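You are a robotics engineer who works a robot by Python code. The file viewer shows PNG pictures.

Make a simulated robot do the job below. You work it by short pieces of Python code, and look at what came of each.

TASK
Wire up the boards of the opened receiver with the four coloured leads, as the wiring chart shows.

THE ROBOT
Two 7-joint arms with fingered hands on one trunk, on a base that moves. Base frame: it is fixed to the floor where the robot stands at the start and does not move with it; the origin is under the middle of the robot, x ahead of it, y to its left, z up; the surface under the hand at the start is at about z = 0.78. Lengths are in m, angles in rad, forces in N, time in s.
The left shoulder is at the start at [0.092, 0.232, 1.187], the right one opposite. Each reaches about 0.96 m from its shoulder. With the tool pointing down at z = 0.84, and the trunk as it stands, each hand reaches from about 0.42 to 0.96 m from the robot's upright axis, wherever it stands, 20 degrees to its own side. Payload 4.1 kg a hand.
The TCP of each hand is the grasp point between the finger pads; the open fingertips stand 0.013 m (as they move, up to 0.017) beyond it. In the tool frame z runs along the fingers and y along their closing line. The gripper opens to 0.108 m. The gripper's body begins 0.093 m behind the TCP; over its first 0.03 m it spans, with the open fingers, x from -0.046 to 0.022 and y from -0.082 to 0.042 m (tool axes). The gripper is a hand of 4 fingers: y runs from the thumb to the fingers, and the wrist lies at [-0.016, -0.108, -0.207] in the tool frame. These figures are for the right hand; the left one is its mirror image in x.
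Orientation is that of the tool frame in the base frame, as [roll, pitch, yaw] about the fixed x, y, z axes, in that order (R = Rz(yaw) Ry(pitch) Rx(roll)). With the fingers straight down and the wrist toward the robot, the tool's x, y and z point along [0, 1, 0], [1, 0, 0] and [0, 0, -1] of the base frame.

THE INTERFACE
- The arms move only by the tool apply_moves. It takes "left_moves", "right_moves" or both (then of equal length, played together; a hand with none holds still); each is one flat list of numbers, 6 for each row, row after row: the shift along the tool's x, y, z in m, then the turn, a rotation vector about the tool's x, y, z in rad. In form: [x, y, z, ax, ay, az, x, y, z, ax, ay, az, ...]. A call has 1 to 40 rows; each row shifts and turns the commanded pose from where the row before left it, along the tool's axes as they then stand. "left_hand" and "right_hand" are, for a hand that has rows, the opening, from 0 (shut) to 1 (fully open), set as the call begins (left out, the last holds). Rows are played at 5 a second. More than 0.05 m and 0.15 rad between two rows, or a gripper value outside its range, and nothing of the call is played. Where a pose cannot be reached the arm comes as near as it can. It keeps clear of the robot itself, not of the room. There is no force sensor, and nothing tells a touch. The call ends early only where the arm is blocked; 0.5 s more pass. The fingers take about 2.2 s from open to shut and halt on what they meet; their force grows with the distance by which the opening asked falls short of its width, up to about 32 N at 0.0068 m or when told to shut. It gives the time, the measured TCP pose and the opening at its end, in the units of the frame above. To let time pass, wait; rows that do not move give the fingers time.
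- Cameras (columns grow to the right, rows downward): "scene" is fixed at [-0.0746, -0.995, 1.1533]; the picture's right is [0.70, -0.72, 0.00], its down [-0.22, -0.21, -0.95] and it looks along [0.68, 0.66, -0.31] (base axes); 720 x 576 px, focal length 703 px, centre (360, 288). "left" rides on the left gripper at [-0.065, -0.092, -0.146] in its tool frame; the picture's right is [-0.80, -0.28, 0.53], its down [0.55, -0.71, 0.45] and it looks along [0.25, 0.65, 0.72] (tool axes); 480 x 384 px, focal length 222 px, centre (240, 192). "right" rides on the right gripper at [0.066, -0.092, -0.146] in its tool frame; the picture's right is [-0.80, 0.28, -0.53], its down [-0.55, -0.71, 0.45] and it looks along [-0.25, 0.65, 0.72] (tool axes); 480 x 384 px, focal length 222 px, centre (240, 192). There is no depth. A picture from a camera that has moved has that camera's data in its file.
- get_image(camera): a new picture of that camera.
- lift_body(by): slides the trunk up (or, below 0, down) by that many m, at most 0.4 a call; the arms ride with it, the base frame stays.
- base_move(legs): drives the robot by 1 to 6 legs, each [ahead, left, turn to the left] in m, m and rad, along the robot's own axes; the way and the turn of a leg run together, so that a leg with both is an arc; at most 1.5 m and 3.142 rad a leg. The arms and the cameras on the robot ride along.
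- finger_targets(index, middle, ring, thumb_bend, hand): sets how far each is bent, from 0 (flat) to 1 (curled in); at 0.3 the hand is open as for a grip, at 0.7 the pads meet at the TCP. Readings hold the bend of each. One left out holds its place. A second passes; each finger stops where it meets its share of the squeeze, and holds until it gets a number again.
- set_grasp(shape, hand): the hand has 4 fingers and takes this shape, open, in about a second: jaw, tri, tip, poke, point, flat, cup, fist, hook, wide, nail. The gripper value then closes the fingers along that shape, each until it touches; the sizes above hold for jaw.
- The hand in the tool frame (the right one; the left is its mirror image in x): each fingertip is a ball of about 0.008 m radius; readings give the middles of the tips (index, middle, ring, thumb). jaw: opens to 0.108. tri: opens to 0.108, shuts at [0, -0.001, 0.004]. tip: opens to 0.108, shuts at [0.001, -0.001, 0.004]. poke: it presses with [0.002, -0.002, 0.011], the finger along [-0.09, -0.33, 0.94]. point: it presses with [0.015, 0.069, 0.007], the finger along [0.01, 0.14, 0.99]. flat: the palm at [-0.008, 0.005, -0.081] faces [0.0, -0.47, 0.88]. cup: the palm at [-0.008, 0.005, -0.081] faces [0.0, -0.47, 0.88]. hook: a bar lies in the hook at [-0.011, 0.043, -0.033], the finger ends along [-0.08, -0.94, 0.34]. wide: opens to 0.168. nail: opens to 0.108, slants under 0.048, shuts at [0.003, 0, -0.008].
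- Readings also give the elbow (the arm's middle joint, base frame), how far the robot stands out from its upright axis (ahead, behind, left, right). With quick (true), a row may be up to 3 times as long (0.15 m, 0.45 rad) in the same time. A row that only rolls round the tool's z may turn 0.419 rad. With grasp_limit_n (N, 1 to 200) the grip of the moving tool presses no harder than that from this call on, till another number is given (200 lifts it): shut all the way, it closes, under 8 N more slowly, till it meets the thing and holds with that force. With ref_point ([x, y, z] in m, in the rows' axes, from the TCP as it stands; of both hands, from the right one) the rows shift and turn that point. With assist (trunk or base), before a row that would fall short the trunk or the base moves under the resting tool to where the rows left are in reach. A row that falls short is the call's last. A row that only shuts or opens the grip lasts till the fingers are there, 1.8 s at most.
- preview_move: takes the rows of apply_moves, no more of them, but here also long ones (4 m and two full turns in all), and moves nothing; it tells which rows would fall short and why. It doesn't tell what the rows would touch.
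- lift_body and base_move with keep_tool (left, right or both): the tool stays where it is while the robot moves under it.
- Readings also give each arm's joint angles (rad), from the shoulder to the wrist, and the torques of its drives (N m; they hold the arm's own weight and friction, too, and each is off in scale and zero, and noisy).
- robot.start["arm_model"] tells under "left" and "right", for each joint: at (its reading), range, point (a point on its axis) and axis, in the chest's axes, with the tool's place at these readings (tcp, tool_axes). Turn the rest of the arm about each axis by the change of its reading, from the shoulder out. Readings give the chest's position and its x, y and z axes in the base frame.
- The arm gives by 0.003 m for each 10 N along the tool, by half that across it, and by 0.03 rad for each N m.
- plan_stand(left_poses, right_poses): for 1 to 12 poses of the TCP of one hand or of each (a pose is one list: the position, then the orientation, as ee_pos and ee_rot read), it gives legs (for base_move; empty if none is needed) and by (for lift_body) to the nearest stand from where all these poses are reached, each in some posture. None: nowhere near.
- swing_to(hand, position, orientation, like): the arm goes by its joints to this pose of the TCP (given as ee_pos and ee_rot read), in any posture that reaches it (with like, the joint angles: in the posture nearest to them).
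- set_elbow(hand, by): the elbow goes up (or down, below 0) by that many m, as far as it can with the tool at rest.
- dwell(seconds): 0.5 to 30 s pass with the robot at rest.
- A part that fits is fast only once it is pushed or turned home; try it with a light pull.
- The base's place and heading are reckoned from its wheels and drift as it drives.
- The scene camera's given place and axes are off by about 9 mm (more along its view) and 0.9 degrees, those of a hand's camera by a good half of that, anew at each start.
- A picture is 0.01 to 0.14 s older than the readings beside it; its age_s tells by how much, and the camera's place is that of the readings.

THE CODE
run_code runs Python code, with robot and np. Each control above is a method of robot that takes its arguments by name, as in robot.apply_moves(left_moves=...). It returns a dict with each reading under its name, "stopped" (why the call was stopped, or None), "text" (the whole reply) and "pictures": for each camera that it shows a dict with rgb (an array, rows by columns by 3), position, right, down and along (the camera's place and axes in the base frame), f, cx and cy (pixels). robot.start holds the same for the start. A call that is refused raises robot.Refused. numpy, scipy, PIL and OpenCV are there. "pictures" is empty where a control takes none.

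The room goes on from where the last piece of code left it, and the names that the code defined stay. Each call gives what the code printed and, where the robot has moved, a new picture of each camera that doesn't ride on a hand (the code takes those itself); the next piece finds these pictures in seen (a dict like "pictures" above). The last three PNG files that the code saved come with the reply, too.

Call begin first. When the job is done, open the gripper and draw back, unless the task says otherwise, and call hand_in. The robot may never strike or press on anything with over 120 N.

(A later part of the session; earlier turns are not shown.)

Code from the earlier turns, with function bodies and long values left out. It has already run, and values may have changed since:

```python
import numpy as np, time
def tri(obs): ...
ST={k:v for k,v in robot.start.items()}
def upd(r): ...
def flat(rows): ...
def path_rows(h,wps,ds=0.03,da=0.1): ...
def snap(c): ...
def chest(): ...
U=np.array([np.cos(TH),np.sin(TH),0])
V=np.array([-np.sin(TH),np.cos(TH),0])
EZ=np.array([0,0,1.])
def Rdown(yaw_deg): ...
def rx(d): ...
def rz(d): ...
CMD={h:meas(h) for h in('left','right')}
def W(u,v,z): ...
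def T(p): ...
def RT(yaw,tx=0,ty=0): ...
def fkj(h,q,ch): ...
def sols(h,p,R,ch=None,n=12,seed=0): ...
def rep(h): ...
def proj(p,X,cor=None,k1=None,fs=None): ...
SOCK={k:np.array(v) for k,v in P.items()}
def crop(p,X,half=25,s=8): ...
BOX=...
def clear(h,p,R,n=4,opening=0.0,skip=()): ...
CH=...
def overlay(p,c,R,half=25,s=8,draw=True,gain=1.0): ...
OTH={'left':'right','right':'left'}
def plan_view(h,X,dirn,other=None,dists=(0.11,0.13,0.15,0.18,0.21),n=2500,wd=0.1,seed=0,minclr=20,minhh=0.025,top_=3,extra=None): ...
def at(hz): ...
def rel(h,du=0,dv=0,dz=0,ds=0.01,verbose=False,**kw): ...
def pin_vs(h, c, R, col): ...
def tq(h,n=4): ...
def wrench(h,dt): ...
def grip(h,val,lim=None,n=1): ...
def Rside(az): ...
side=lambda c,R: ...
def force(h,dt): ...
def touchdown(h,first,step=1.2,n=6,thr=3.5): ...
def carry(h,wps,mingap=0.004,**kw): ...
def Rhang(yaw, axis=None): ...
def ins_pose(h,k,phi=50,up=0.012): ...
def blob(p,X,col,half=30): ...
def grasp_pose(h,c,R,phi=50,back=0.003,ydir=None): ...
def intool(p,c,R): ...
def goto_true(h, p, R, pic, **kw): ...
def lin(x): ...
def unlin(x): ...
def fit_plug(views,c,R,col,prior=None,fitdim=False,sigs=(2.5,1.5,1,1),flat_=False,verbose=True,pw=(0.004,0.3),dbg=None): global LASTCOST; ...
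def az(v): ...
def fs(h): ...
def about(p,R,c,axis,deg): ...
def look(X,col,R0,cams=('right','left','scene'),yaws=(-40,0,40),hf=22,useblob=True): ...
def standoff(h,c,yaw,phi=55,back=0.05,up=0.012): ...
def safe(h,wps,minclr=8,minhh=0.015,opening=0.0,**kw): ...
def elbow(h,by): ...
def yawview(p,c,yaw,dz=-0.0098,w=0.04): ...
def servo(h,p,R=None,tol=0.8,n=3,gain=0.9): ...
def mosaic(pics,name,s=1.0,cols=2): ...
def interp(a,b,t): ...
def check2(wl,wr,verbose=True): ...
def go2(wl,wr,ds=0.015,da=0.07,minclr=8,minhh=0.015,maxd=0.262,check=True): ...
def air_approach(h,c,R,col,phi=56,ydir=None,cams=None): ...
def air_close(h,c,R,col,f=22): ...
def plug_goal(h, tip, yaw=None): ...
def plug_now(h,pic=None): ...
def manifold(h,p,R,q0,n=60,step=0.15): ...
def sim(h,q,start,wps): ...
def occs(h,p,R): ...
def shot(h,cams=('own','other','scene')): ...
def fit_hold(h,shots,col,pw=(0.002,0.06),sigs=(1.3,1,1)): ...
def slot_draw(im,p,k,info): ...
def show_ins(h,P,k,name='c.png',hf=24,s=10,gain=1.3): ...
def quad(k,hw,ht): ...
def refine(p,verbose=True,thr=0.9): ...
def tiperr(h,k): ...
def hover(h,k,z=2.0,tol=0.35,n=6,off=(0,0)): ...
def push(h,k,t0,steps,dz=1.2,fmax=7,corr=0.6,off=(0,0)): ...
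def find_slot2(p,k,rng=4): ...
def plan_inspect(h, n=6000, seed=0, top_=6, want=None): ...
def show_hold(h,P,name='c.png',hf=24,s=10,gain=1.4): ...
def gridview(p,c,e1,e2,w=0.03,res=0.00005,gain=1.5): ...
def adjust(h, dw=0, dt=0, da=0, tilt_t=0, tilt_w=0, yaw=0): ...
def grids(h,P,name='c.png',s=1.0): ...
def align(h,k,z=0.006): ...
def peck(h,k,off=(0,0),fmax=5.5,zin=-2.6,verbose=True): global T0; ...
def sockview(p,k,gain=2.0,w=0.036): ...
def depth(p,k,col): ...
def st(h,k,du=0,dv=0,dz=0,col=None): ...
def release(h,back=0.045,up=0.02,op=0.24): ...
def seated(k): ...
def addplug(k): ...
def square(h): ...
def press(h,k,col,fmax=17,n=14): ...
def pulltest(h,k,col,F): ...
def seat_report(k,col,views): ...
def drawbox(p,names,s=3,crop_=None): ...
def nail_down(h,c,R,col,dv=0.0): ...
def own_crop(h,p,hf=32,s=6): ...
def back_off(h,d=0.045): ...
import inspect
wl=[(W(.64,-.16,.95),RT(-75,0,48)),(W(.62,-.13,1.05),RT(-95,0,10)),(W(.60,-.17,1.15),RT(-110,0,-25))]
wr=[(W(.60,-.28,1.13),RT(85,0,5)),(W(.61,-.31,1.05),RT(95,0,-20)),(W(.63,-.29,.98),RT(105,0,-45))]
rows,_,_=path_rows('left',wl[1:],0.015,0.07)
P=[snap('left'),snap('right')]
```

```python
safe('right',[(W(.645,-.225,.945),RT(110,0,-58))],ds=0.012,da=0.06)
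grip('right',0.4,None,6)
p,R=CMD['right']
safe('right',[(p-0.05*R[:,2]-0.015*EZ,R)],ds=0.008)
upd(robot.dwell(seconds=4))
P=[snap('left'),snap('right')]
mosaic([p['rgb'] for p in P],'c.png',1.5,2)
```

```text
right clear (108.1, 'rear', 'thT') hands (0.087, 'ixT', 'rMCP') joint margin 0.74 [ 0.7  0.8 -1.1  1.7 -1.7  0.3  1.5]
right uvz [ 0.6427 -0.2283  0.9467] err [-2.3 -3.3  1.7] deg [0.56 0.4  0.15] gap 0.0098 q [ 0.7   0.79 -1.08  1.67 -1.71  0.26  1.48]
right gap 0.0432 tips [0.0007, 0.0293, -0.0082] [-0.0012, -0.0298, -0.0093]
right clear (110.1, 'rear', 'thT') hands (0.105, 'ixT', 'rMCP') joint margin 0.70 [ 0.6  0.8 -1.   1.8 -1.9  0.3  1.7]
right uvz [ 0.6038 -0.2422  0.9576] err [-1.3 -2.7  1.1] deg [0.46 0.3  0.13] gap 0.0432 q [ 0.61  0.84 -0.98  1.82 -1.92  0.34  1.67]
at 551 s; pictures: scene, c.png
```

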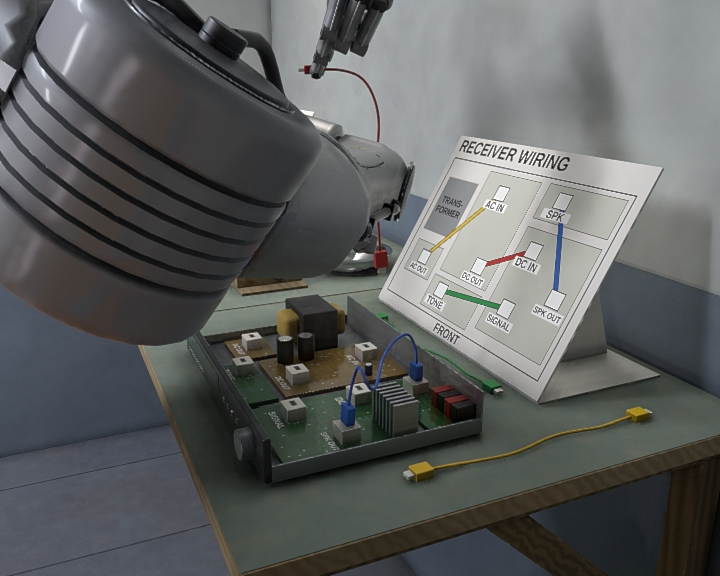

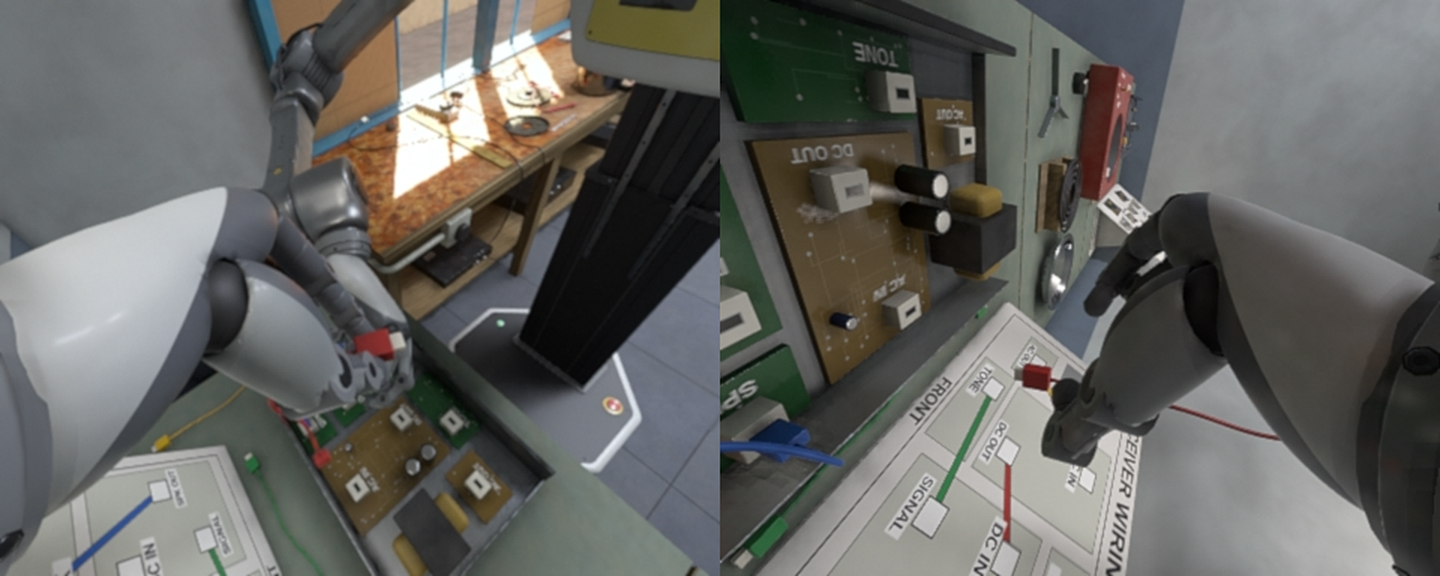

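```python
upd(robot.set_grasp(shape='tip',hand='right'));grip('right',0.36,None,4)
upd(robot.dwell(seconds=2))
Ps=[snap('right'),snap('left'),snap('scene')]
refine(Ps[0],False);refine(Ps[1],False)
X,r=tri([(Ps[0],(1037-720)/1.5,377/1.5),(Ps[1],321/1.5,458/1.5),(Ps[2],381,260)]);print(T(X),r)
cP,RP,P=look(X,'red',Rhang(110),yaws=(-50,-20,10,40))
```

```text
right gap 0.0397 tips [-0.0007, 0.0273, 0.0043] [-0.0018, -0.0279, 0.0022]
[ 0.6615 -0.2132  0.9269] [array([-0.4,  0.4]), array([ 0.6, -0. ]), array([ 0.3, -0.5])]
blob [ 0.6616 -0.2123  0.9274] [array([ 0.6, -0.2]), array([-0.1, -0.1]), array([0.1, 0.4])]
   [ 0.6616 -0.2127  0.9277] yaw 174.5 [ 0.084 -0.035 -0.996] cost 0.477
   [ 0.6613 -0.2134  0.9278] yaw 124.0 [ 0.124 -0.038 -0.992] cost 0.618
   [ 0.6633 -0.2112  0.9269] yaw 89.3 [-0.031 -0.169 -0.985] cost 0.600
   [ 0.6633 -0.2112  0.9268] yaw 89.3 [-0.033 -0.171 -0.985] cost 0.607
at 556 s; pictures: scene, c.png
```

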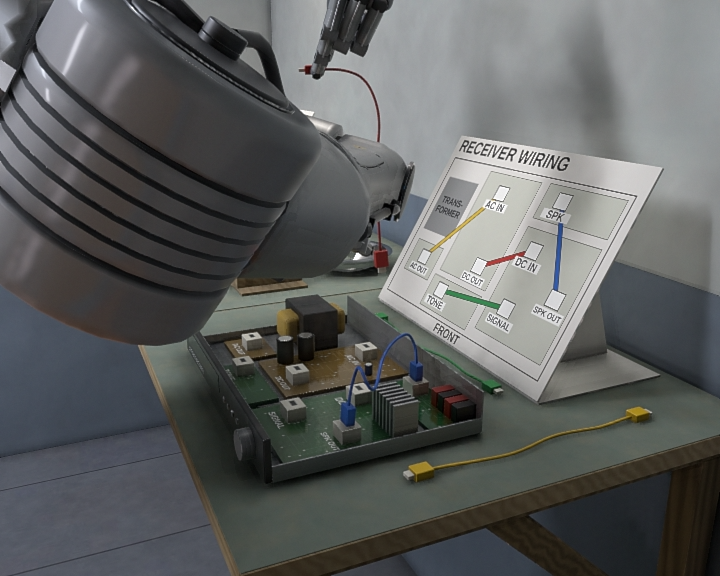

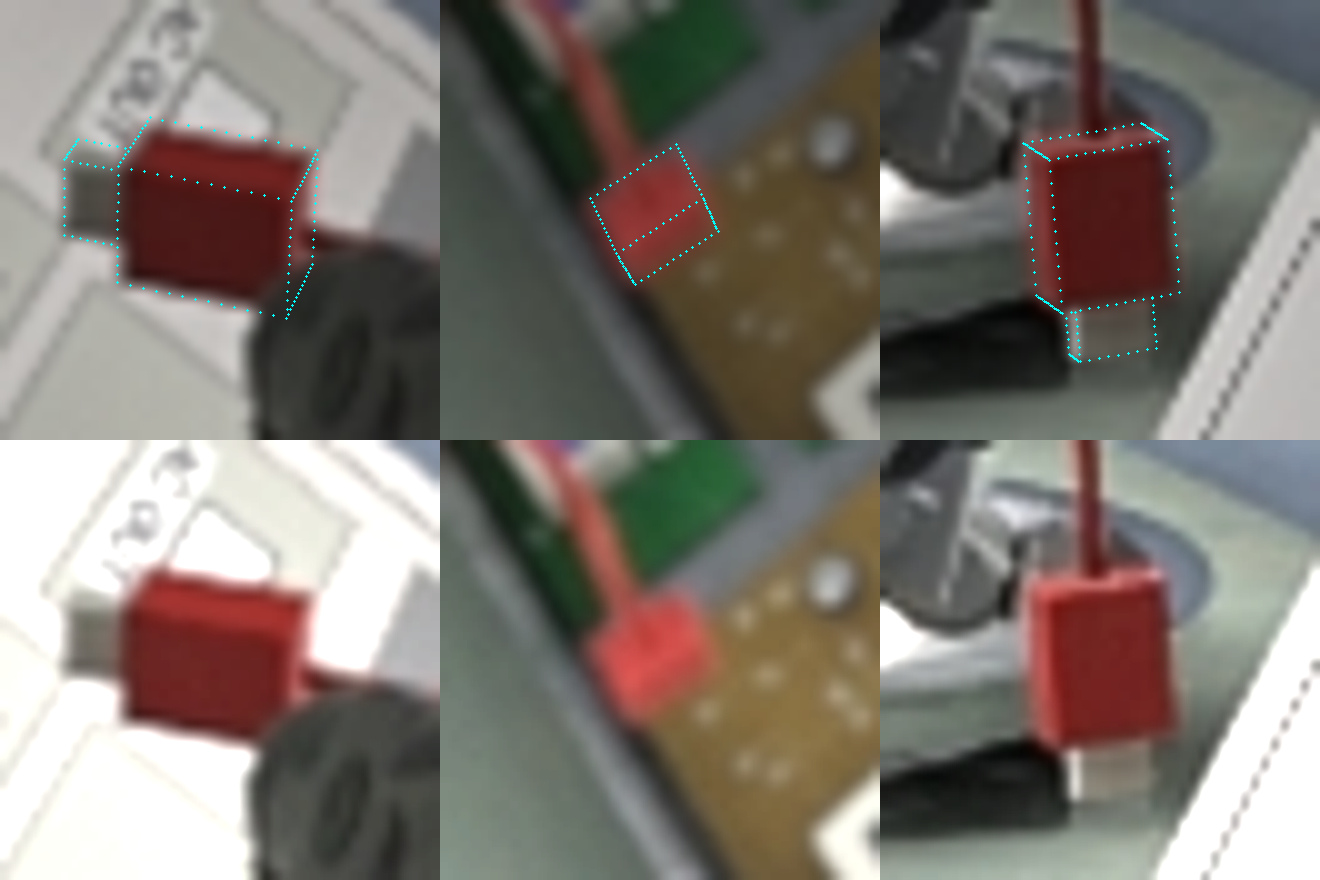

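```python
g=about(*CMD['left'],cP,EZ,-30)
safe('left',[g],ds=0.008,da=0.04)
upd(robot.dwell(seconds=3))
cP,RP,P=look(cP,'red',Rhang(145),yaws=(-20,0,20))
pg,Rg=grasp_pose('right',cP,RP,62)
print(T(pg),T(Rg[:,1]),T(Rg[:,2]),clear('right',pg,Rg,opening=0.02))
print(sim('right',ST['right_joint angles'],CMD['right'],[(pg,Rg)]))
```

```text
left clear (263.8, 'chart', 'wrist') hands (0.109, 'ixT', 'rMCP') joint margin 0.10 [ 1.6  0.4 -1.7  0.7 -0.6  1.9  1.4]
left uvz [ 0.6318 -0.1444  1.1508] err [2.2 0.5 0.8] deg [ 0.27 -0.35 -0.06] gap 0.0079 q [ 1.63  0.45 -1.74  0.76 -0.66  1.9   1.42]
blob [ 0.6637 -0.2121  0.9265] [array([ 0.8, -0.6]), array([-0.4,  0.1]), array([0.2, 0.5])]
   [ 0.6633 -0.2132  0.9262] yaw 142.4 [ 0.054 -0.081 -0.995] cost 0.413
   [ 0.6633 -0.2132  0.9262] yaw 142.4 [ 0.055 -0.08  -0.995] cost 0.412
   [ 0.6633 -0.2135  0.9263] yaw 130.2 [ 0.068 -0.067 -0.995] cost 0.452
[ 0.6617 -0.2145  0.9315] [-0.789   0.6073 -0.0925] [ 0.5661  0.6602 -0.4937] [(92.6, 'trafo', 'ixT'), (93.5, 'rear', 'thT'), (96.8, 'rear', 'ixT'), (97.0, 'trafo', 'ixDIP')]
(0.74, array([ 0.69,  0.62, -0.95,  1.27, -1.03,  0.88,  0.33]), array([ 0.38, -0.62,  1.09]))
at 563 s; pictures: scene, c.png
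```

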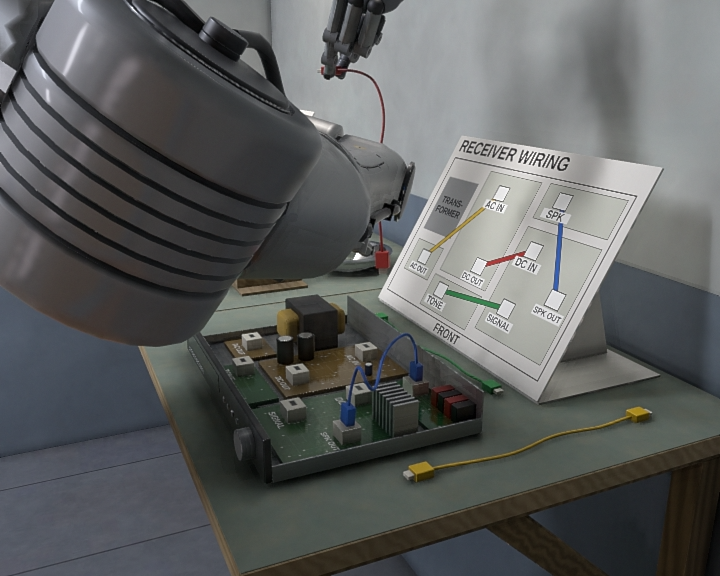

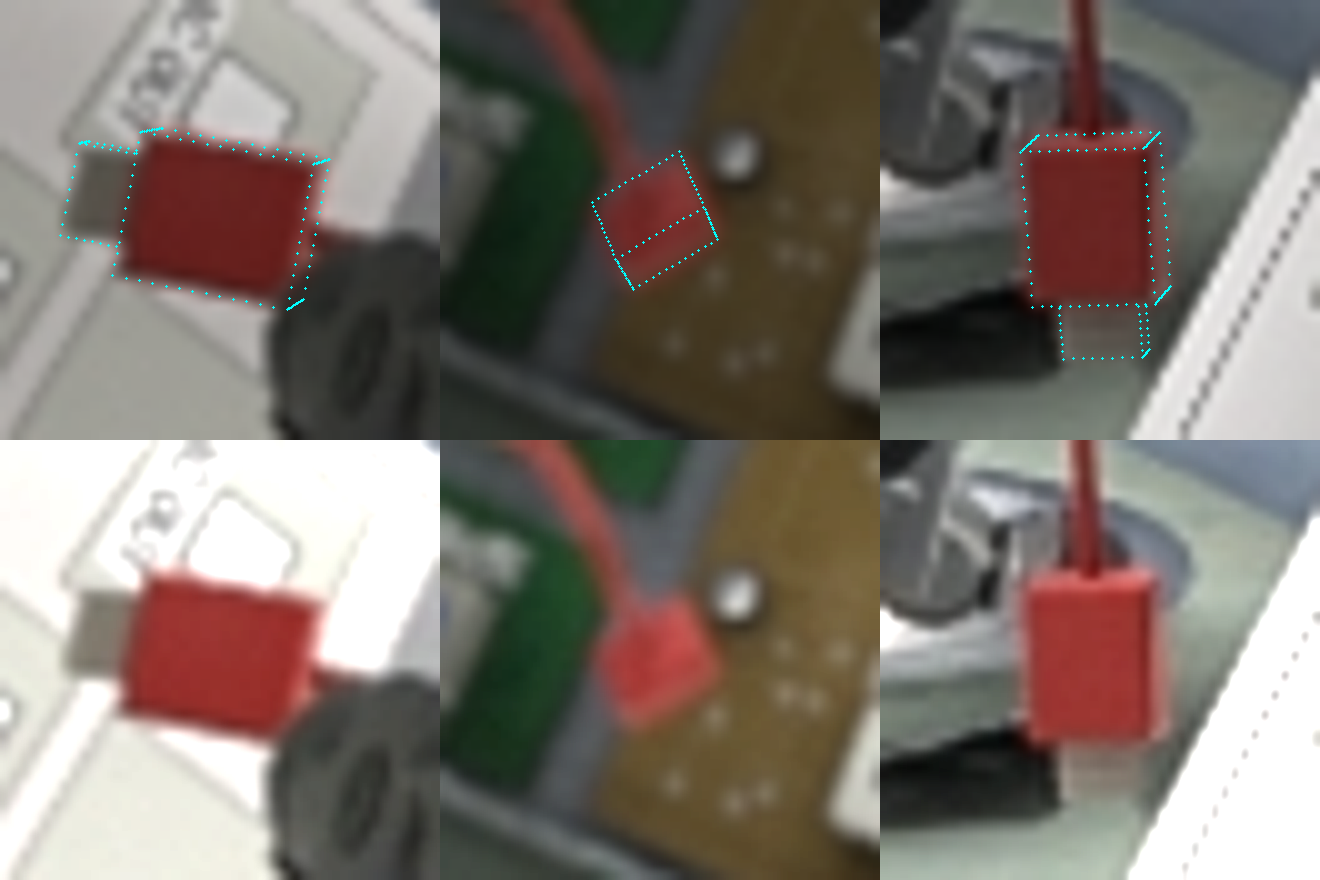

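```python
def air_approach(h,c,R,col,phi=56,ydir=None,pre=True):
    o=OTH[h];pg,Rg=grasp_pose(h,c,R,phi,ydir=ydir)
    hz=Rg[:,2]-R[:,2]*(R[:,2]@Rg[:,2]);hz/=np.linalg.norm(hz)
    safe(h,[(pg-0.04*hz,Rg)],opening=0.02,ds=0.012,da=0.07,grip=0.36)
    b=snap(h);refine(b,False)
    goto_true(h,pg-0.004*hz,Rg,b,ds=0.006,da=0.05,verbose=False)
    b=servo(h,pg,n=2)
    grip(h,0.23,None,4)
    b=servo(h,pg,n=2);P=[b,snap(o),snap('scene')];refine(P[1],False)
    print('plug in tool',(intool(b,c,R)[0]*1000).round(1),'want',(Rg.T@(c-pg)*1000).round(1))
    mosaic([overlay(P[0],c,R,44,5,d,gain=1.3) if i==0 else overlay(P[1],c,R,22,10,d) if i==1 else overlay(P[2],c,R,36,6,d) for d in (True,False) for i in range(3)],'c.png',1,3)
    return P
RP=RP@rz(-1)
print(az(RP[:,0]))
P=air_approach('right',cP,RP,'red',62)
```

```text
143.41801660398852
right clear (92.9, 'pSPK', 'thT') hands (0.136, 'ixT', 'rP') joint margin 0.74 [ 0.6  0.7 -0.9  1.4 -1.   0.9  0.3]
right uvz [ 0.6378 -0.2498  0.9352] err [ 0.  -3.2  2.4] deg [0.4  0.15 0.27] gap 0.0402 q [ 0.65  0.72 -0.95  1.39 -1.    0.89  0.31]
  to go [2.2 3.3 1. ]
  to go [0.8 0.5 0.3]
  to go [ 0.2 -0.1  0.3]
right gap 0.0225 tips [0.0008, 0.0202, 0.0047] [-0.0014, -0.0208, 0.0026]
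  to go [0.2 0.  0.2]
plug in tool [ 3.5 -0.1  4.4] want [ 3.6 -0.   4.4]
at 571 s; pictures: scene, c.png
```

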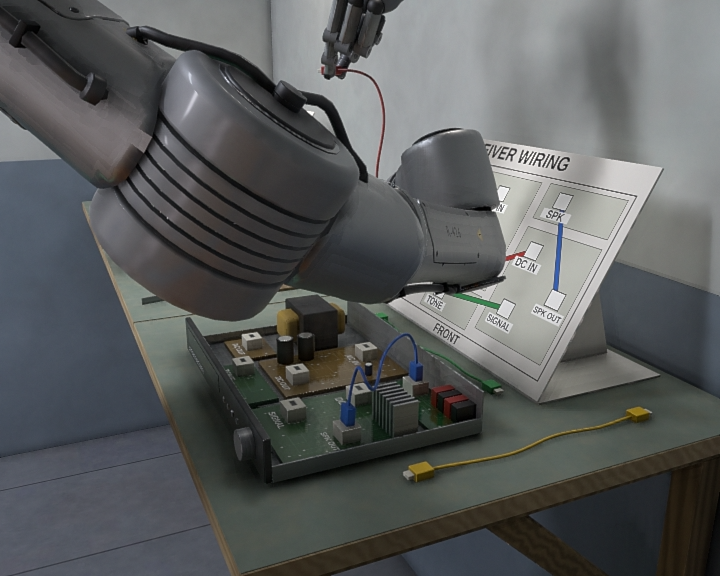

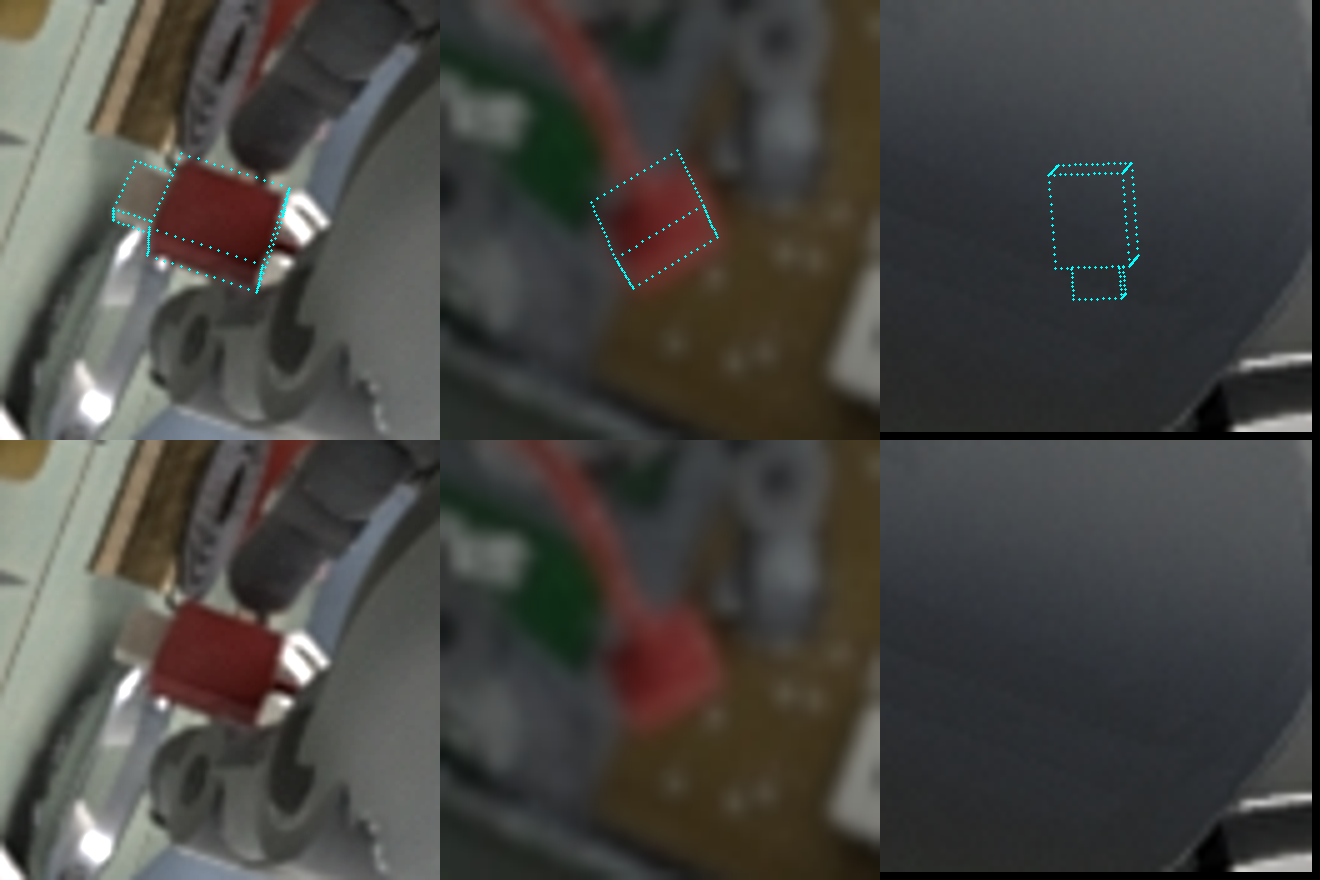

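```python
air_close('right',cP,RP,'red'); print(ST['left_finger_gap'],ST['right_finger_gap'])
for k in ['DCIN','DCOUT']:
    for h in ['left','right']:
        g=plug_goal(h,SOCK[k]-0.008*EZ);print(k,h,T(g[0]).round(3),clear(h,*g,5,skip=(k,)))
print(BOX)
```

```text
right gap 0.0097 tips [0.0013, 0.0132, 0.0053] [-0.0003, -0.015, 0.0032]
right gap 0.0082 tips [0.0002, 0.0125, 0.0042] [0.0004, -0.0128, 0.0027]
0.0087 0.0082
DCIN left [ 0.59  -0.305  0.822] [(2.4, 'sink', 'ixDIP'), (3.9, 'sDCIN', 'thT'), (4.9, 'sDCIN', 'ixT'), (8.1, 'pSPKOUT', 'ixPIP'), (8.3, 'pSPKOUT', 'ixP')]
DCIN right [ 0.59  -0.304  0.822] [(0.2, 'sink', 'thIP'), (3.8, 'sDCIN', 'thT'), (4.1, 'sDCIN', 'ixT'), (5.9, 'panel', 'cam'), (6.2, 'pSPKOUT', 'thMCP')]
DCOUT left [ 0.544 -0.226  0.822] [(3.9, 'sDCOUT', 'thT'), (4.9, 'sDCOUT', 'ixT'), (8.3, 'caps', 'thIP'), (11.8, 'panel', 'ixMCP'), (18.0, 'panel', 'ixP')]
DCOUT right [ 0.544 -0.225  0.822] [(3.8, 'sDCOUT', 'thT'), (4.1, 'sDCOUT', 'ixT'), (10.1, 'panel', 'ixMCP'), (12.0, 'sTONE', 'ixPIP'), (12.4, 'caps', 'ixDIP')]
{'panel': (0.448, 0.459, -0.406, -0.054, 0.829), 'rear': (0.682, 0.692, -0.405, -0.054, 0.829), 'floor': (0.45, 0.69, -0.405, -0.054, 0.792), 'wallR': (0.45, 0.69, -0.405, -0.4, 0.8), 'wallL': (0.45, 0.69, -0.059, -0.054, 0.8), 'trafo': (0.585, 0.633, -0.141, -0.065, 0.843), 'wind': (0.565, 0.655, -0.125, -0.075, 0.832), 'caps': (0.54, 0.59, -0.177, -0.155, 0.825), 'sink': (0.588, 0.619, -0.394, -0.34, 0.827), 'term': (0.66, 0.685, -0.395, -0.338, 0.811), 'table': (0.395, 1.02, -0.512, 2, 0.7803), 'sACOUT': (np.float64(0.5139038964689026), np.float64(0.5359038964689026), np.float64(-0.11242357760229547), np.float64(-0.08842357760229548), np.float64(0.8075361601288559)), 'sTONE': (np.float64(0.48201236340466086), np.float64(0.5040123634046608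), np.float64(-0.18762715124701512), np.float64(-0.1636271512470151), np.float64(0.8075386870178501)), 'sDCOUT': (np.float64(0.535551843769029), np.float64(0.557551843769029), np.float64(-0.2368017663275806), np.float64(-0.21280176632758058), np.float64(0.80757449666462)), 'sACIN': (np.float64(0.6399056601536116), np.float64(0.6619056601536116), np.float64(-0.2055227252276262), np.float64(-0.1815227252276262), np.float64(0.8075637648922683)), 'sDCIN': (np.float64(0.5815302292633262), np.float64(0.6035302292633262), np.float64(-0.31589299883606875), np.float64(-0.29189299883606873), np.float64(0.8075414609517977)), 'sSIG': (np.float64(0.5017953663151987), np.float64(0.5237953663151987), np.float64(-0.3219840365433688), np.float64(-0.2979840365433688), np.float64(0.807498909243733)), 'sSPKOUT': (np.float64(0.5375858395282489), np.float64(0.5595858395282489), np.float64(-0.3863187548626114), np.float64(-0.3623187548626114), np.float64(0.8075309128222836)), 'sSPK': (np.float64(0.6514663328293182), np.float64(0.6734663328293182), np.float64(-0.3199938938042616), np.float64(-0.29599389380426155), np.float64(0.8075703562263551)), 'stove': (0.45, 0.98, 0.17, 0.7, 0.85), 'pSPK': (np.float64(0.6564663328293182), np.float64(0.6684663328293182), np.float64(-0.3169938938042616), np.float64(-0.29899389380426156), np.float64(0.8375703562263551)), 'pSPKOUT': (np.float64(0.5425858395282489), np.float64(0.5545858395282489), np.float64(-0.3833187548626114), np.float64(-0.3653187548626114), np.float64(0.8375309128222836))}
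at 575 s; pictures: scene, c.png
```

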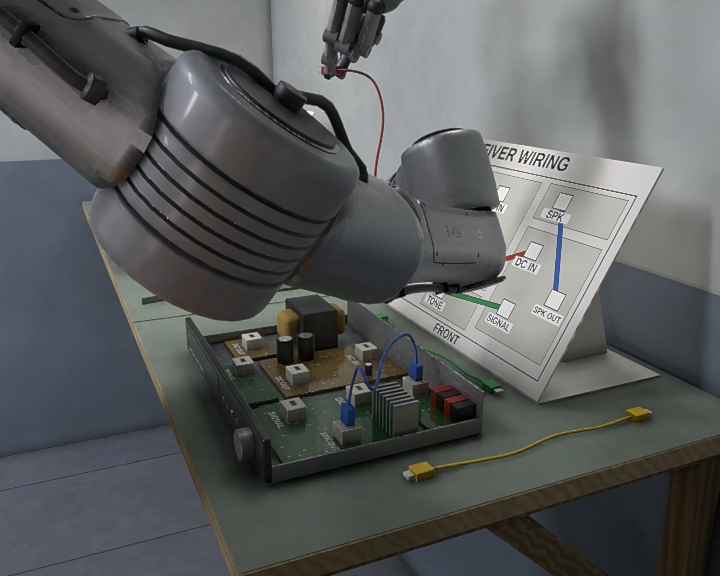

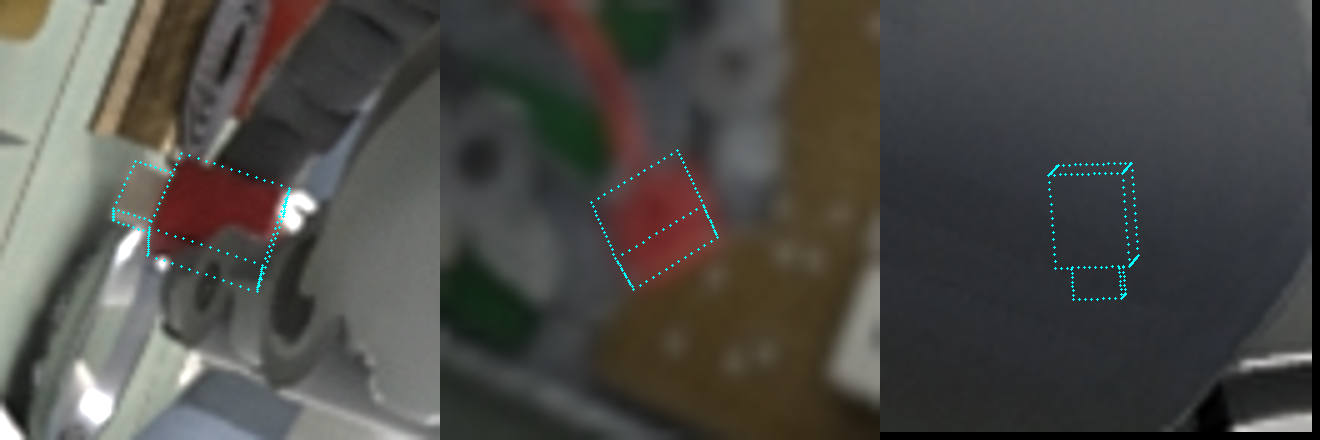

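```python
wl=[(W(.61,-.15,1.09),RT(-110,0,-5)),(W(.60,-.17,1.0),RT(-100,0,30))]
wr=[(W(.63,-.28,.96),RT(120,0,-50)),(W(.62,-.34,.98),RT(100,0,-20))]
for n in (1,2): print(check2(wl[:n],wr[:n]))
gL=plug_goal('left',SOCK['DCIN']+0.006*EZ)
print(sim('left',ST['left_joint angles'],CMD['left'],wl+[gL]))
print([(round(m,2),q.round(1),T(P[3]).round(2)) for m,q,P in sols('left',*gL)])
```

```text
clear {'left': (235.3, 'trafo', 'thT'), 'right': (96.6, 'rear', 'thT')} hands (0.089, 'ixPIP', 'rMCP') arms 0.089 max dist 0.224 margins {'left': 0.18, 'right': 0.86} [ 1.5  0.8 -1.6  1.4 -0.7  1.1  1.8] [ 0.7  0.9 -1.1  1.7 -1.2  0.5  1. ]
(96.6, np.float64(0.08884058604437405), np.float64(0.17756681067773417), np.float64(0.22388516488859))
clear {'left': (145.4, 'trafo', 'thT'), 'right': (96.6, 'rear', 'thT')} hands (0.062, 'ixPIP', 'rMCP') arms 0.062 max dist 0.224 margins {'left': 0.18, 'right': 0.82} [ 1.6  0.9 -2.   1.8 -1.6  0.1  2.4] [ 1.   1.  -1.3  1.7 -1.3  0.6  1.8]
(96.6, np.float64(0.061705946522598226), np.float64(0.17756681067773417), np.float64(0.22388516488859))
(0.0, array([ 0.15,  0.12, -0.62,  1.61, -2.86,  0.47,  1.78]), array([0.19, 0.05, 0.95]))
[(np.float64(0.73), array([ 0.5,  0.3, -1.3,  1.5, -0.7, -0.6,  0.2]), array([0.29, 0.11, 0.99])), (np.float64(0.29), array([-0. , -0.1, -0.4,  1.5, -2.6,  0.5,  1.2]), array([ 0.13, -0.03,  0.94]))]
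at 575 s; pictures: none, as the robot has not moved
```

```python
def jpath(h,q0,q1,n=4):
    ch=chest();out=[]
    for t in np.linspace(0,1,n+1)[1:]:
        p,R,J,P=fkj(h,np.array(q0)+(np.array(q1)-np.array(q0))*t,ch);out.append((p,R))
    return out
def ypr(R):
    M=Rdown(-22).T@R
    y=T(R[:,1]);yaw=np.degrees(np.arctan2(y[1],y[0]));M=RT(yaw).T@R
    tx=np.degrees(np.arctan2(M[2,1],M[1,1]));M=rx(tx).T@M;ty=np.degrees(np.arctan2(M[0,2],M[2,2]));return np.round([yaw,tx,ty],1)
rng=np.random.default_rng(0);res=[]
gE=(W(.60,-.20,.95),RT(-90,0,60))
for i in range(60):
    w1=(W(.61,-.15,1.08),RT(rng.uniform(-120,-80),rng.uniform(-10,10),-5))
    w2=(W(rng.uniform(.56,.66),rng.uniform(-.2,-.13),rng.uniform(.97,1.06)),RT(rng.uniform(-110,-70),rng.uniform(-15,15),30))
    m,q,e=sim('left',ST['left_joint angles'],CMD['left'],[w1,w2,gE])
    if q[5]<0 and abs(q[4])<1.2: res.append((m,q,e,w1,w2))
res.sort(key=lambda x:-x[0])
for m,q,e,w1,w2 in res[:6]: print(m,q,e,ypr(w1[1]),T(w2[0]).round(3),ypr(w2[1]),sim('left',ST['left_joint angles'],CMD['left'],[w1,w2]))
```

```text
0.16 [ 1.5   0.58 -2.38  1.96 -0.63 -1.07  1.27] [0.5  0.12 1.32] [-90.8  -6.5  -5. ] [ 0.646 -0.162  0.997] [-93.1 -14.2  30. ] (0.16, array([ 1.1 ,  0.96, -1.51,  1.69, -1.05,  0.17,  1.71]), array([0.41, 0.27, 1.26]))
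0.16 [ 1.43  0.63 -2.28  1.96 -0.64 -1.02  1.16] [0.49 0.14 1.3 ] [-101.1    8.3   -5. ] [ 0.637 -0.136  0.981] [-107.1  -12.9   30. ] (0.16, array([ 0.93,  0.95, -1.31,  1.6 , -0.85,  0.51,  1.25]), array([0.38, 0.28, 1.21]))
0.15 [ 1.53  0.56 -2.41  1.96 -0.63 -1.09  1.3 ] [0.5  0.11 1.33] [-86.7   5.7  -5. ] [ 0.584 -0.139  0.975] [-96.6 -10.5  30. ] (0.17, array([ 1.12,  1.05, -1.61,  1.84, -1.25,  0.13,  1.85]), array([0.39, 0.29, 1.27]))
0.11 [ 1.57  0.52 -2.46  1.96 -0.62 -1.12  1.36] [0.5  0.09 1.34] [-102.     5.9   -5. ] [ 0.583 -0.196  1.006] [-102.1  -12.3   30. ] (0.16, array([ 1.19,  0.95, -1.59,  1.82, -1.18,  0.18,  1.82]), array([0.42, 0.26, 1.28]))
0.09 [ 1.58  0.51 -2.47  1.96 -0.62 -1.12  1.38] [0.5  0.09 1.34] [-117.3   -3.1   -5. ] [ 0.603 -0.132  1.021] [-99.6  -7.7  30. ] (0.14, array([ 1.21,  1.08, -1.59,  1.84, -1.11,  0.25,  1.75]), array([0.4 , 0.29, 1.31]))
0.06 [ 1.61  0.49 -2.51  1.95 -0.61 -1.14  1.42] [0.51 0.08 1.35] [-104.2   -5.4   -5. ] [ 0.635 -0.155  1.035] [-106.7   -4.4   30. ] (0.15, array([ 1.24,  0.99, -1.52,  1.7 , -1.03,  0.43,  1.6 ]), array([0.42, 0.26, 1.3 ]))
at 575 s; pictures: none, as the robot has not moved
```

```python
wl=[(W(.61,-.15,1.08),RT(-100,0,-5)),(W(.625,-.14,.985),RT(-105,-14,30)),(W(.61,-.17,.96),RT(-92,-4,55))]
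wr=[(W(.63,-.29,.96),RT(120,0,-50)),(W(.62,-.34,.98),RT(105,0,-25)),(W(.62,-.37,.98),RT(100,0,-15))]
print(check2(wl,wr))
go2(wl,wr)
for h in ['left','right']: print(h,np.round(ST[h+'_joint angles'],2),T(np.array(ST[h+'_elbow'])),ST[h+'_finger_gap'])
```

```text
clear {'left': (104.5, 'trafo', 'thT'), 'right': (96.6, 'rear', 'thT')} hands (0.083, 'ixPIP', 'rMCP') arms 0.083 max dist 0.223 margins {'left': 0.19, 'right': 0.82} [ 1.4  0.8 -2.2  1.9 -0.8 -0.8  1.3] [ 1.   1.1 -1.3  1.6 -1.2  0.7  1.7]
(96.6, 0.083, np.float64(0.18927713328643603), np.float64(0.2232946913796238))
clear {'left': (104.5, 'trafo', 'thT'), 'right': (96.6, 'rear', 'thT')} hands (0.083, 'ixPIP', 'rMCP') arms 0.083 max dist 0.223 margins {'left': 0.19, 'right': 0.82} [ 1.4  0.8 -2.2  1.9 -0.8 -0.8  1.3] [ 1.   1.1 -1.3  1.6 -1.2  0.7  1.7]
left uvz [ 0.6103 -0.1693  0.9614] err [0.3 0.7 1.4] deg [ 0.1 -0.2 -0.3] gap 0.0086 q [ 1.38  0.81 -2.17  1.95 -0.79 -0.78  1.26]
right uvz [ 0.6179 -0.37    0.9777] err [-2.1  0.  -2.3] deg [ 0.04 -0.06 -0.34] gap 0.0082 q [ 1.02  1.08 -1.32  1.63 -1.16  0.73  1.76]
left [ 1.38  0.81 -2.17  1.95 -0.79 -0.78  1.26] [0.4552 0.2075 1.3058] 0.0086
right [ 1.02  1.08 -1.32  1.63 -1.16  0.73  1.76] [ 0.3816 -0.7278  1.2652] 0.0082
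at 583 s; pictures: scene
```

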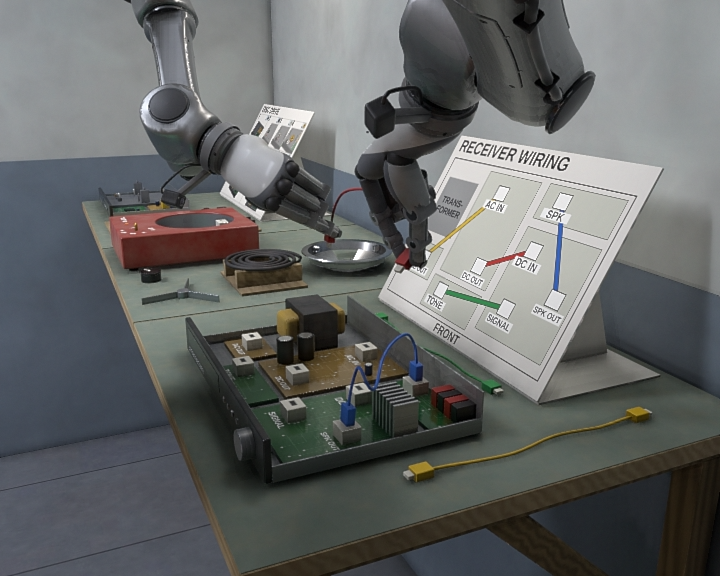

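```python
elbow('left',-0.16)
grip('left',0,200,3);grip('right',0,200,3)
res=plan_inspect('left',want=np.array([1.,0,0]))
```

```text
left elbow [0.3491 0.2673 1.1448] [ 0.75  0.86 -1.44  2.01 -0.39 -0.56  0.35]
left gap 0.0076 tips [-0.0007, 0.0117, 0.0038] [0.0006, -0.0131, 0.0033]
right gap 0.0076 tips [0.0002, 0.0125, 0.0042] [0.0002, -0.0132, 0.0028]
d 0.145 dir in plug [-1.   -0.04 -0.  ] tip [ 0.655 -0.227  0.953] z [ 0.65 -0.28 -0.7 ] | other [ 0.772 -0.268  0.922] [ 0.4   0.28 -0.87] [152.  73.] m 0.53
d 0.145 dir in plug [-1.   -0.05 -0.02] tip [ 0.567 -0.234  0.961] z [ 0.83 -0.28 -0.49] | other [ 0.685 -0.246  0.985] [ 0.59  0.33 -0.74] [130. 102.] m 0.51
d 0.111 dir in plug [-0.89 -0.15 -0.43] tip [ 0.593 -0.165  0.957] z [ 0.65 -0.27 -0.71] | other [ 0.698 -0.139  0.939] [ 0.27  0.3  -0.91] [121. 168.] m 0.50
d 0.112 dir in plug [-0.89  0.33 -0.3 ] tip [ 0.597 -0.226  0.958] z [ 0.8  -0.22 -0.55] | other [ 0.715 -0.177  0.975] [ 0.57  0.5  -0.65] [147.  74.] m 0.51
d 0.116 dir in plug [-0.89 -0.19 -0.41] tip [ 0.646 -0.228  0.927] z [ 0.59  0.07 -0.81] | other [ 0.763 -0.225  0.877] [ 0.27  0.26 -0.93] [150.  74.] m 0.51
d 0.115 dir in plug [-0.88  0.18 -0.45] tip [ 0.652 -0.164  0.888] z [ 0.81 -0.26 -0.53] | other [ 0.773 -0.137  0.904] [ 0.55  0.37 -0.75] [113. 108.] m 0.54
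at 586 s; pictures: scene
```

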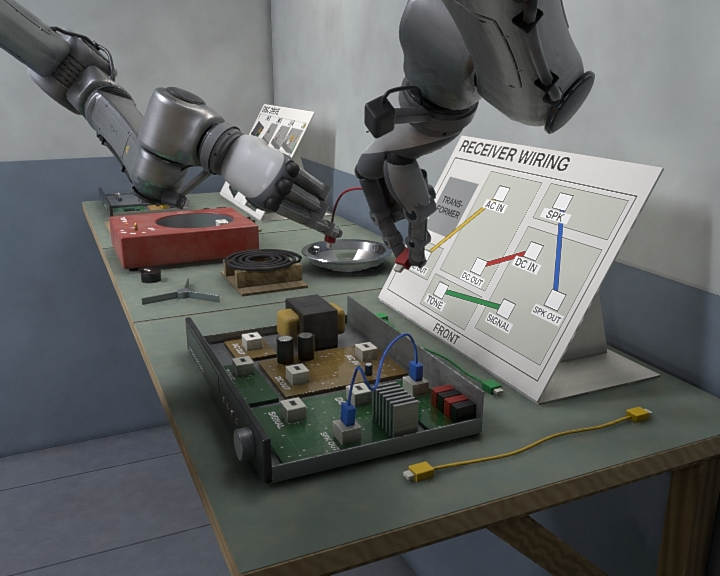

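```python
L,Rr=res[1]
go2([L],[Rr])
square('left')
P=shot('left')
fit_hold('left',[P],'red',pw=(0.002,0.03))
grids('left',P)
S_left=[P]
```

```text
clear {'left': (106.9, 'trafo', 'thT'), 'right': (129.2, 'pSPK', 'thT')} hands (0.044, 'rPIP', 'ixMCP') arms 0.044 max dist 0.184 margins {'left': 0.51, 'right': 0.9} [ 0.4  0.7 -1.1  2.  -0.7 -0.3  0.5] [ 0.7  0.8 -1.1  1.6 -1.1  0.2  1.5]
left uvz [ 0.5673 -0.2243  0.9806] err [ 0.9  1.8 -2.1] deg [-0.13 -0.38 -0.15] gap 0.0076 q [ 0.39  0.68 -1.12  1.97 -0.71 -0.3   0.46]
right uvz [ 0.6826 -0.2464  0.9852] err [-2.1 -0.6  0. ] deg [ 0.13 -0.16 -0.39] gap 0.0077 q [ 0.75  0.82 -1.09  1.58 -1.16  0.22  1.54]
px [783, 668, 332] cost/px 0.471
left in tool [-5.1  0.5  5.4] tip shift [-1.4  1.2  0.3] turn [-0.   0.6 -0.4] phi 61.6
at 589 s; pictures: scene, c.png
```

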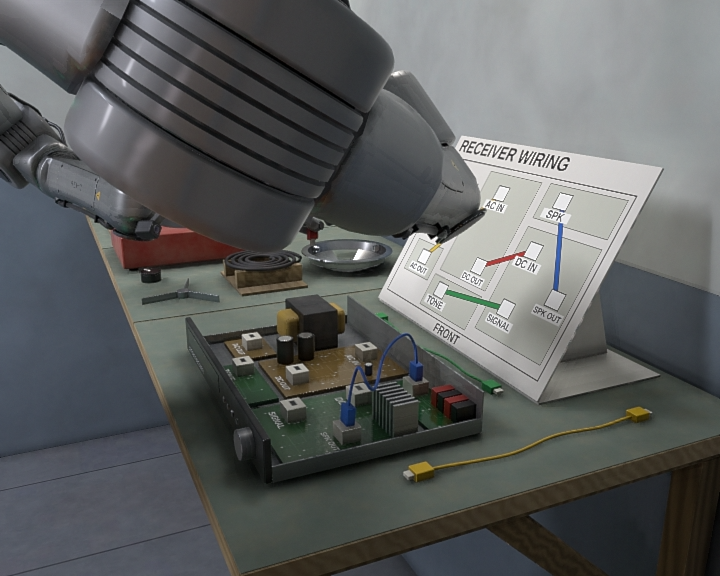

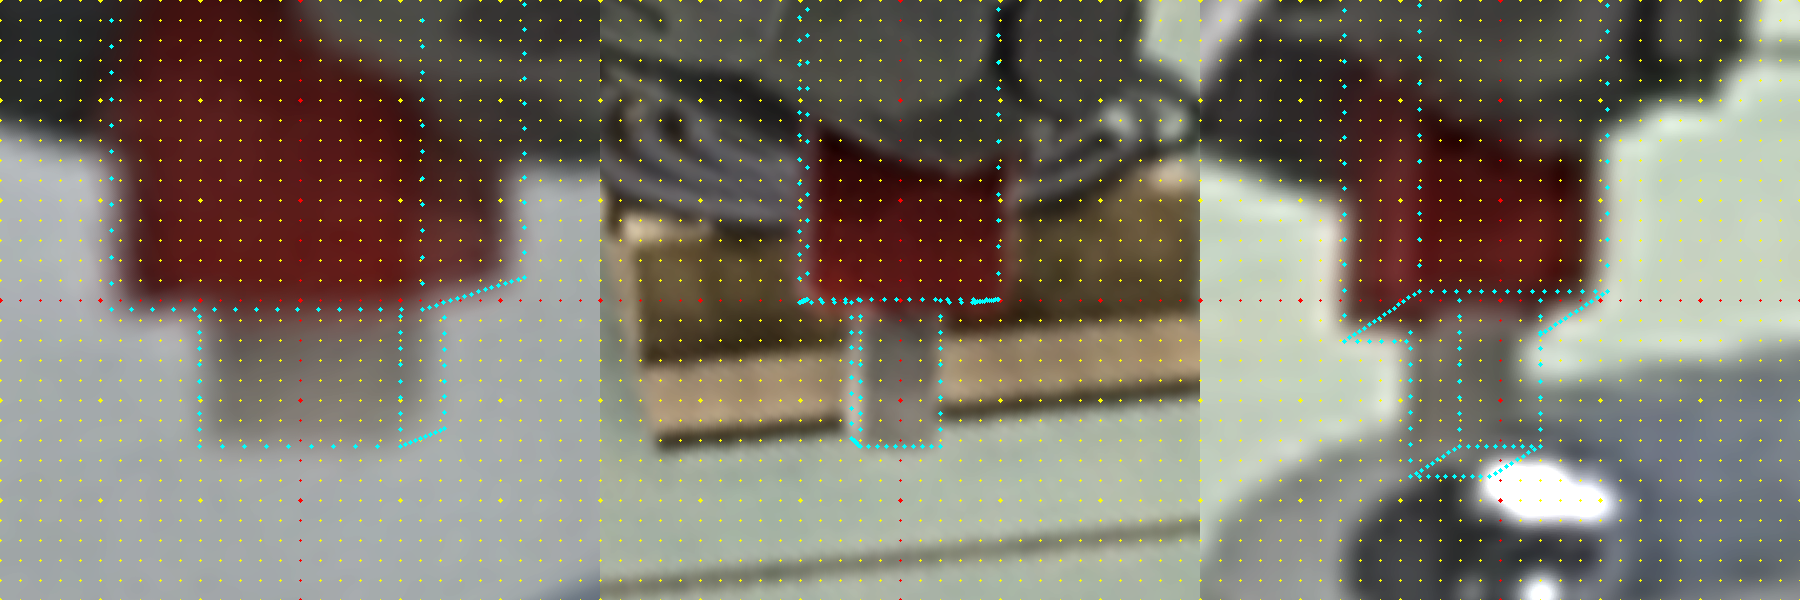

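```python
gL=plug_goal('left',SOCK['DCIN']+0.002*EZ)
print(clear('left',*plug_goal('left',SOCK['DCIN']-0.008*EZ),6))
vs=plan_view('right',SOCK['DCIN']+0.004*EZ,-V*0.8+U*0.5+0.35*EZ,other=gL,dists=(0.13,0.15,0.18,0.21,0.24),top_=5,minclr=30)
Pl=[snap('left'),snap('right'),snap('scene')]
for p in Pl[:2]: refine(p,False)
mosaic([crop(p,W(.6,-.34,.85),70,4)[0] for p in Pl],'c.png',1,3)
```

```text
[(3.3, 'sink', 'ixDIP'), (5.6, 'sDCIN', 'thT'), (6.0, 'sDCIN', 'ixT'), (7.5, 'panel', 'cam'), (9.8, 'pSPKOUT', 'ixPIP'), (10.3, 'pSPKOUT', 'ixP')]
d 0.18 ang 22 tcp [ 0.644 -0.285  0.908] cam [ 0.616 -0.466  0.887] z [ 0.19  0.84 -0.52] y [-0.56  0.52  0.64] px [ 82. 226.] q [ 0.7  0.6 -1.1  0.8 -0.3  1.4  0.4]
d 0.18 ang 40 tcp [ 0.609 -0.219  0.861] cam [ 0.679 -0.357  0.96 ] z [-0.22  0.27 -0.94] y [-0.81  0.49  0.33] px [101. 241.] q [ 1.1  0.2 -1.8  0.3 -0.4  1.6  0.6]
d 0.24 ang 20 tcp [ 0.746 -0.376  0.875] cam [ 0.634 -0.518  0.911] z [ 0.45  0.48 -0.75] y [-0.12  0.87  0.48] px [80. 83.] q [ 0.7  0.6 -0.9  0.8 -0.5  0.9  0.7]
d 0.24 ang 21 tcp [ 0.734 -0.374  0.864] cam [ 0.63  -0.515  0.92 ] z [ 0.65  0.27 -0.71] y [-0.37  0.93  0.01] px [199.  55.] q [ 0.7  0.7 -1.   1.1 -0.9  0.7  0.6]
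d 0.24 ang 22 tcp [ 0.725 -0.366  0.88 ] cam [ 0.626 -0.516  0.918] z [ 0.42  0.49 -0.76] y [-0.22  0.87  0.44] px [105. 111.] q [ 0.7  0.7 -1.   0.9 -0.6  1.   0.7]
at 589 s; pictures: c.png
```

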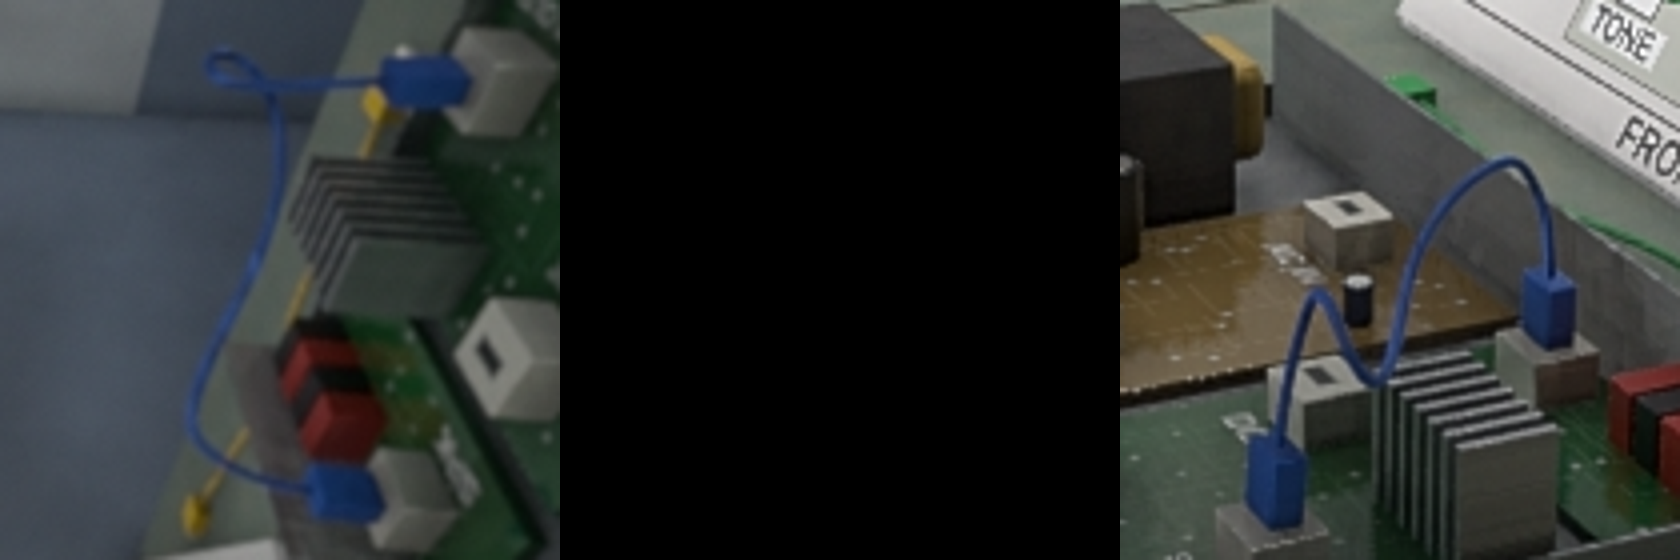

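```python
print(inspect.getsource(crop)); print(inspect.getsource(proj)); print(CH)
def cable_cloud(views,col,box,step=0.002,thr=12):
    u,v,z=[np.arange(a,b,step) for a,b in box];G=np.stack(np.meshgrid(u,v,z,indexing='ij'),-1).reshape(-1,3)
    X=G[:,0:1]*U+G[:,1:2]*V+G[:,2:3]*EZ;ok=np.ones(len(G),bool)
    for p in views:
        im=p['rgb'].astype(float);ch=im@CH[col];m=ch>thr
        q=proj(p,X);x=q[:,0].astype(int);y=q[:,1].astype(int);Hh,Ww=m.shape
        ins=(x>=0)&(x<Ww)&(y>=0)&(y<Hh);ok&=ins&m[np.clip(y,0,Hh-1),np.clip(x,0,Ww-1)]
    return G[ok]
G=cable_cloud([Pl[0],Pl[2]],'blue',[(.53,.68),(-.42,-.28),(.81,.92)],0.0015,thr=22)
print(len(G))
import matplotlib
```

```text
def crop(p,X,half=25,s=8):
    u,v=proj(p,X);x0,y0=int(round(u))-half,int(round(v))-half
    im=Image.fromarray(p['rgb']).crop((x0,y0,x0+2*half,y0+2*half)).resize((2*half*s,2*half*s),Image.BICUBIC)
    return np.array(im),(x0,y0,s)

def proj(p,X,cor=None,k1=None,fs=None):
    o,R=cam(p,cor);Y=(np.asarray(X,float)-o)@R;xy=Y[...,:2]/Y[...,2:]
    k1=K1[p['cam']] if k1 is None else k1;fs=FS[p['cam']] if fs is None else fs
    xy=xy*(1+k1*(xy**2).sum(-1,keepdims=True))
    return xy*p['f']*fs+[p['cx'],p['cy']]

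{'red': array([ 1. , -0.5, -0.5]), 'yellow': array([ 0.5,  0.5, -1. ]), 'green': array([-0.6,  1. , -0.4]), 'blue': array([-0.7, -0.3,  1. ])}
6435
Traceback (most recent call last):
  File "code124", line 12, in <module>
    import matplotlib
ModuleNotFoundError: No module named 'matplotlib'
at 589 s; pictures: none, as the robot has not moved
```

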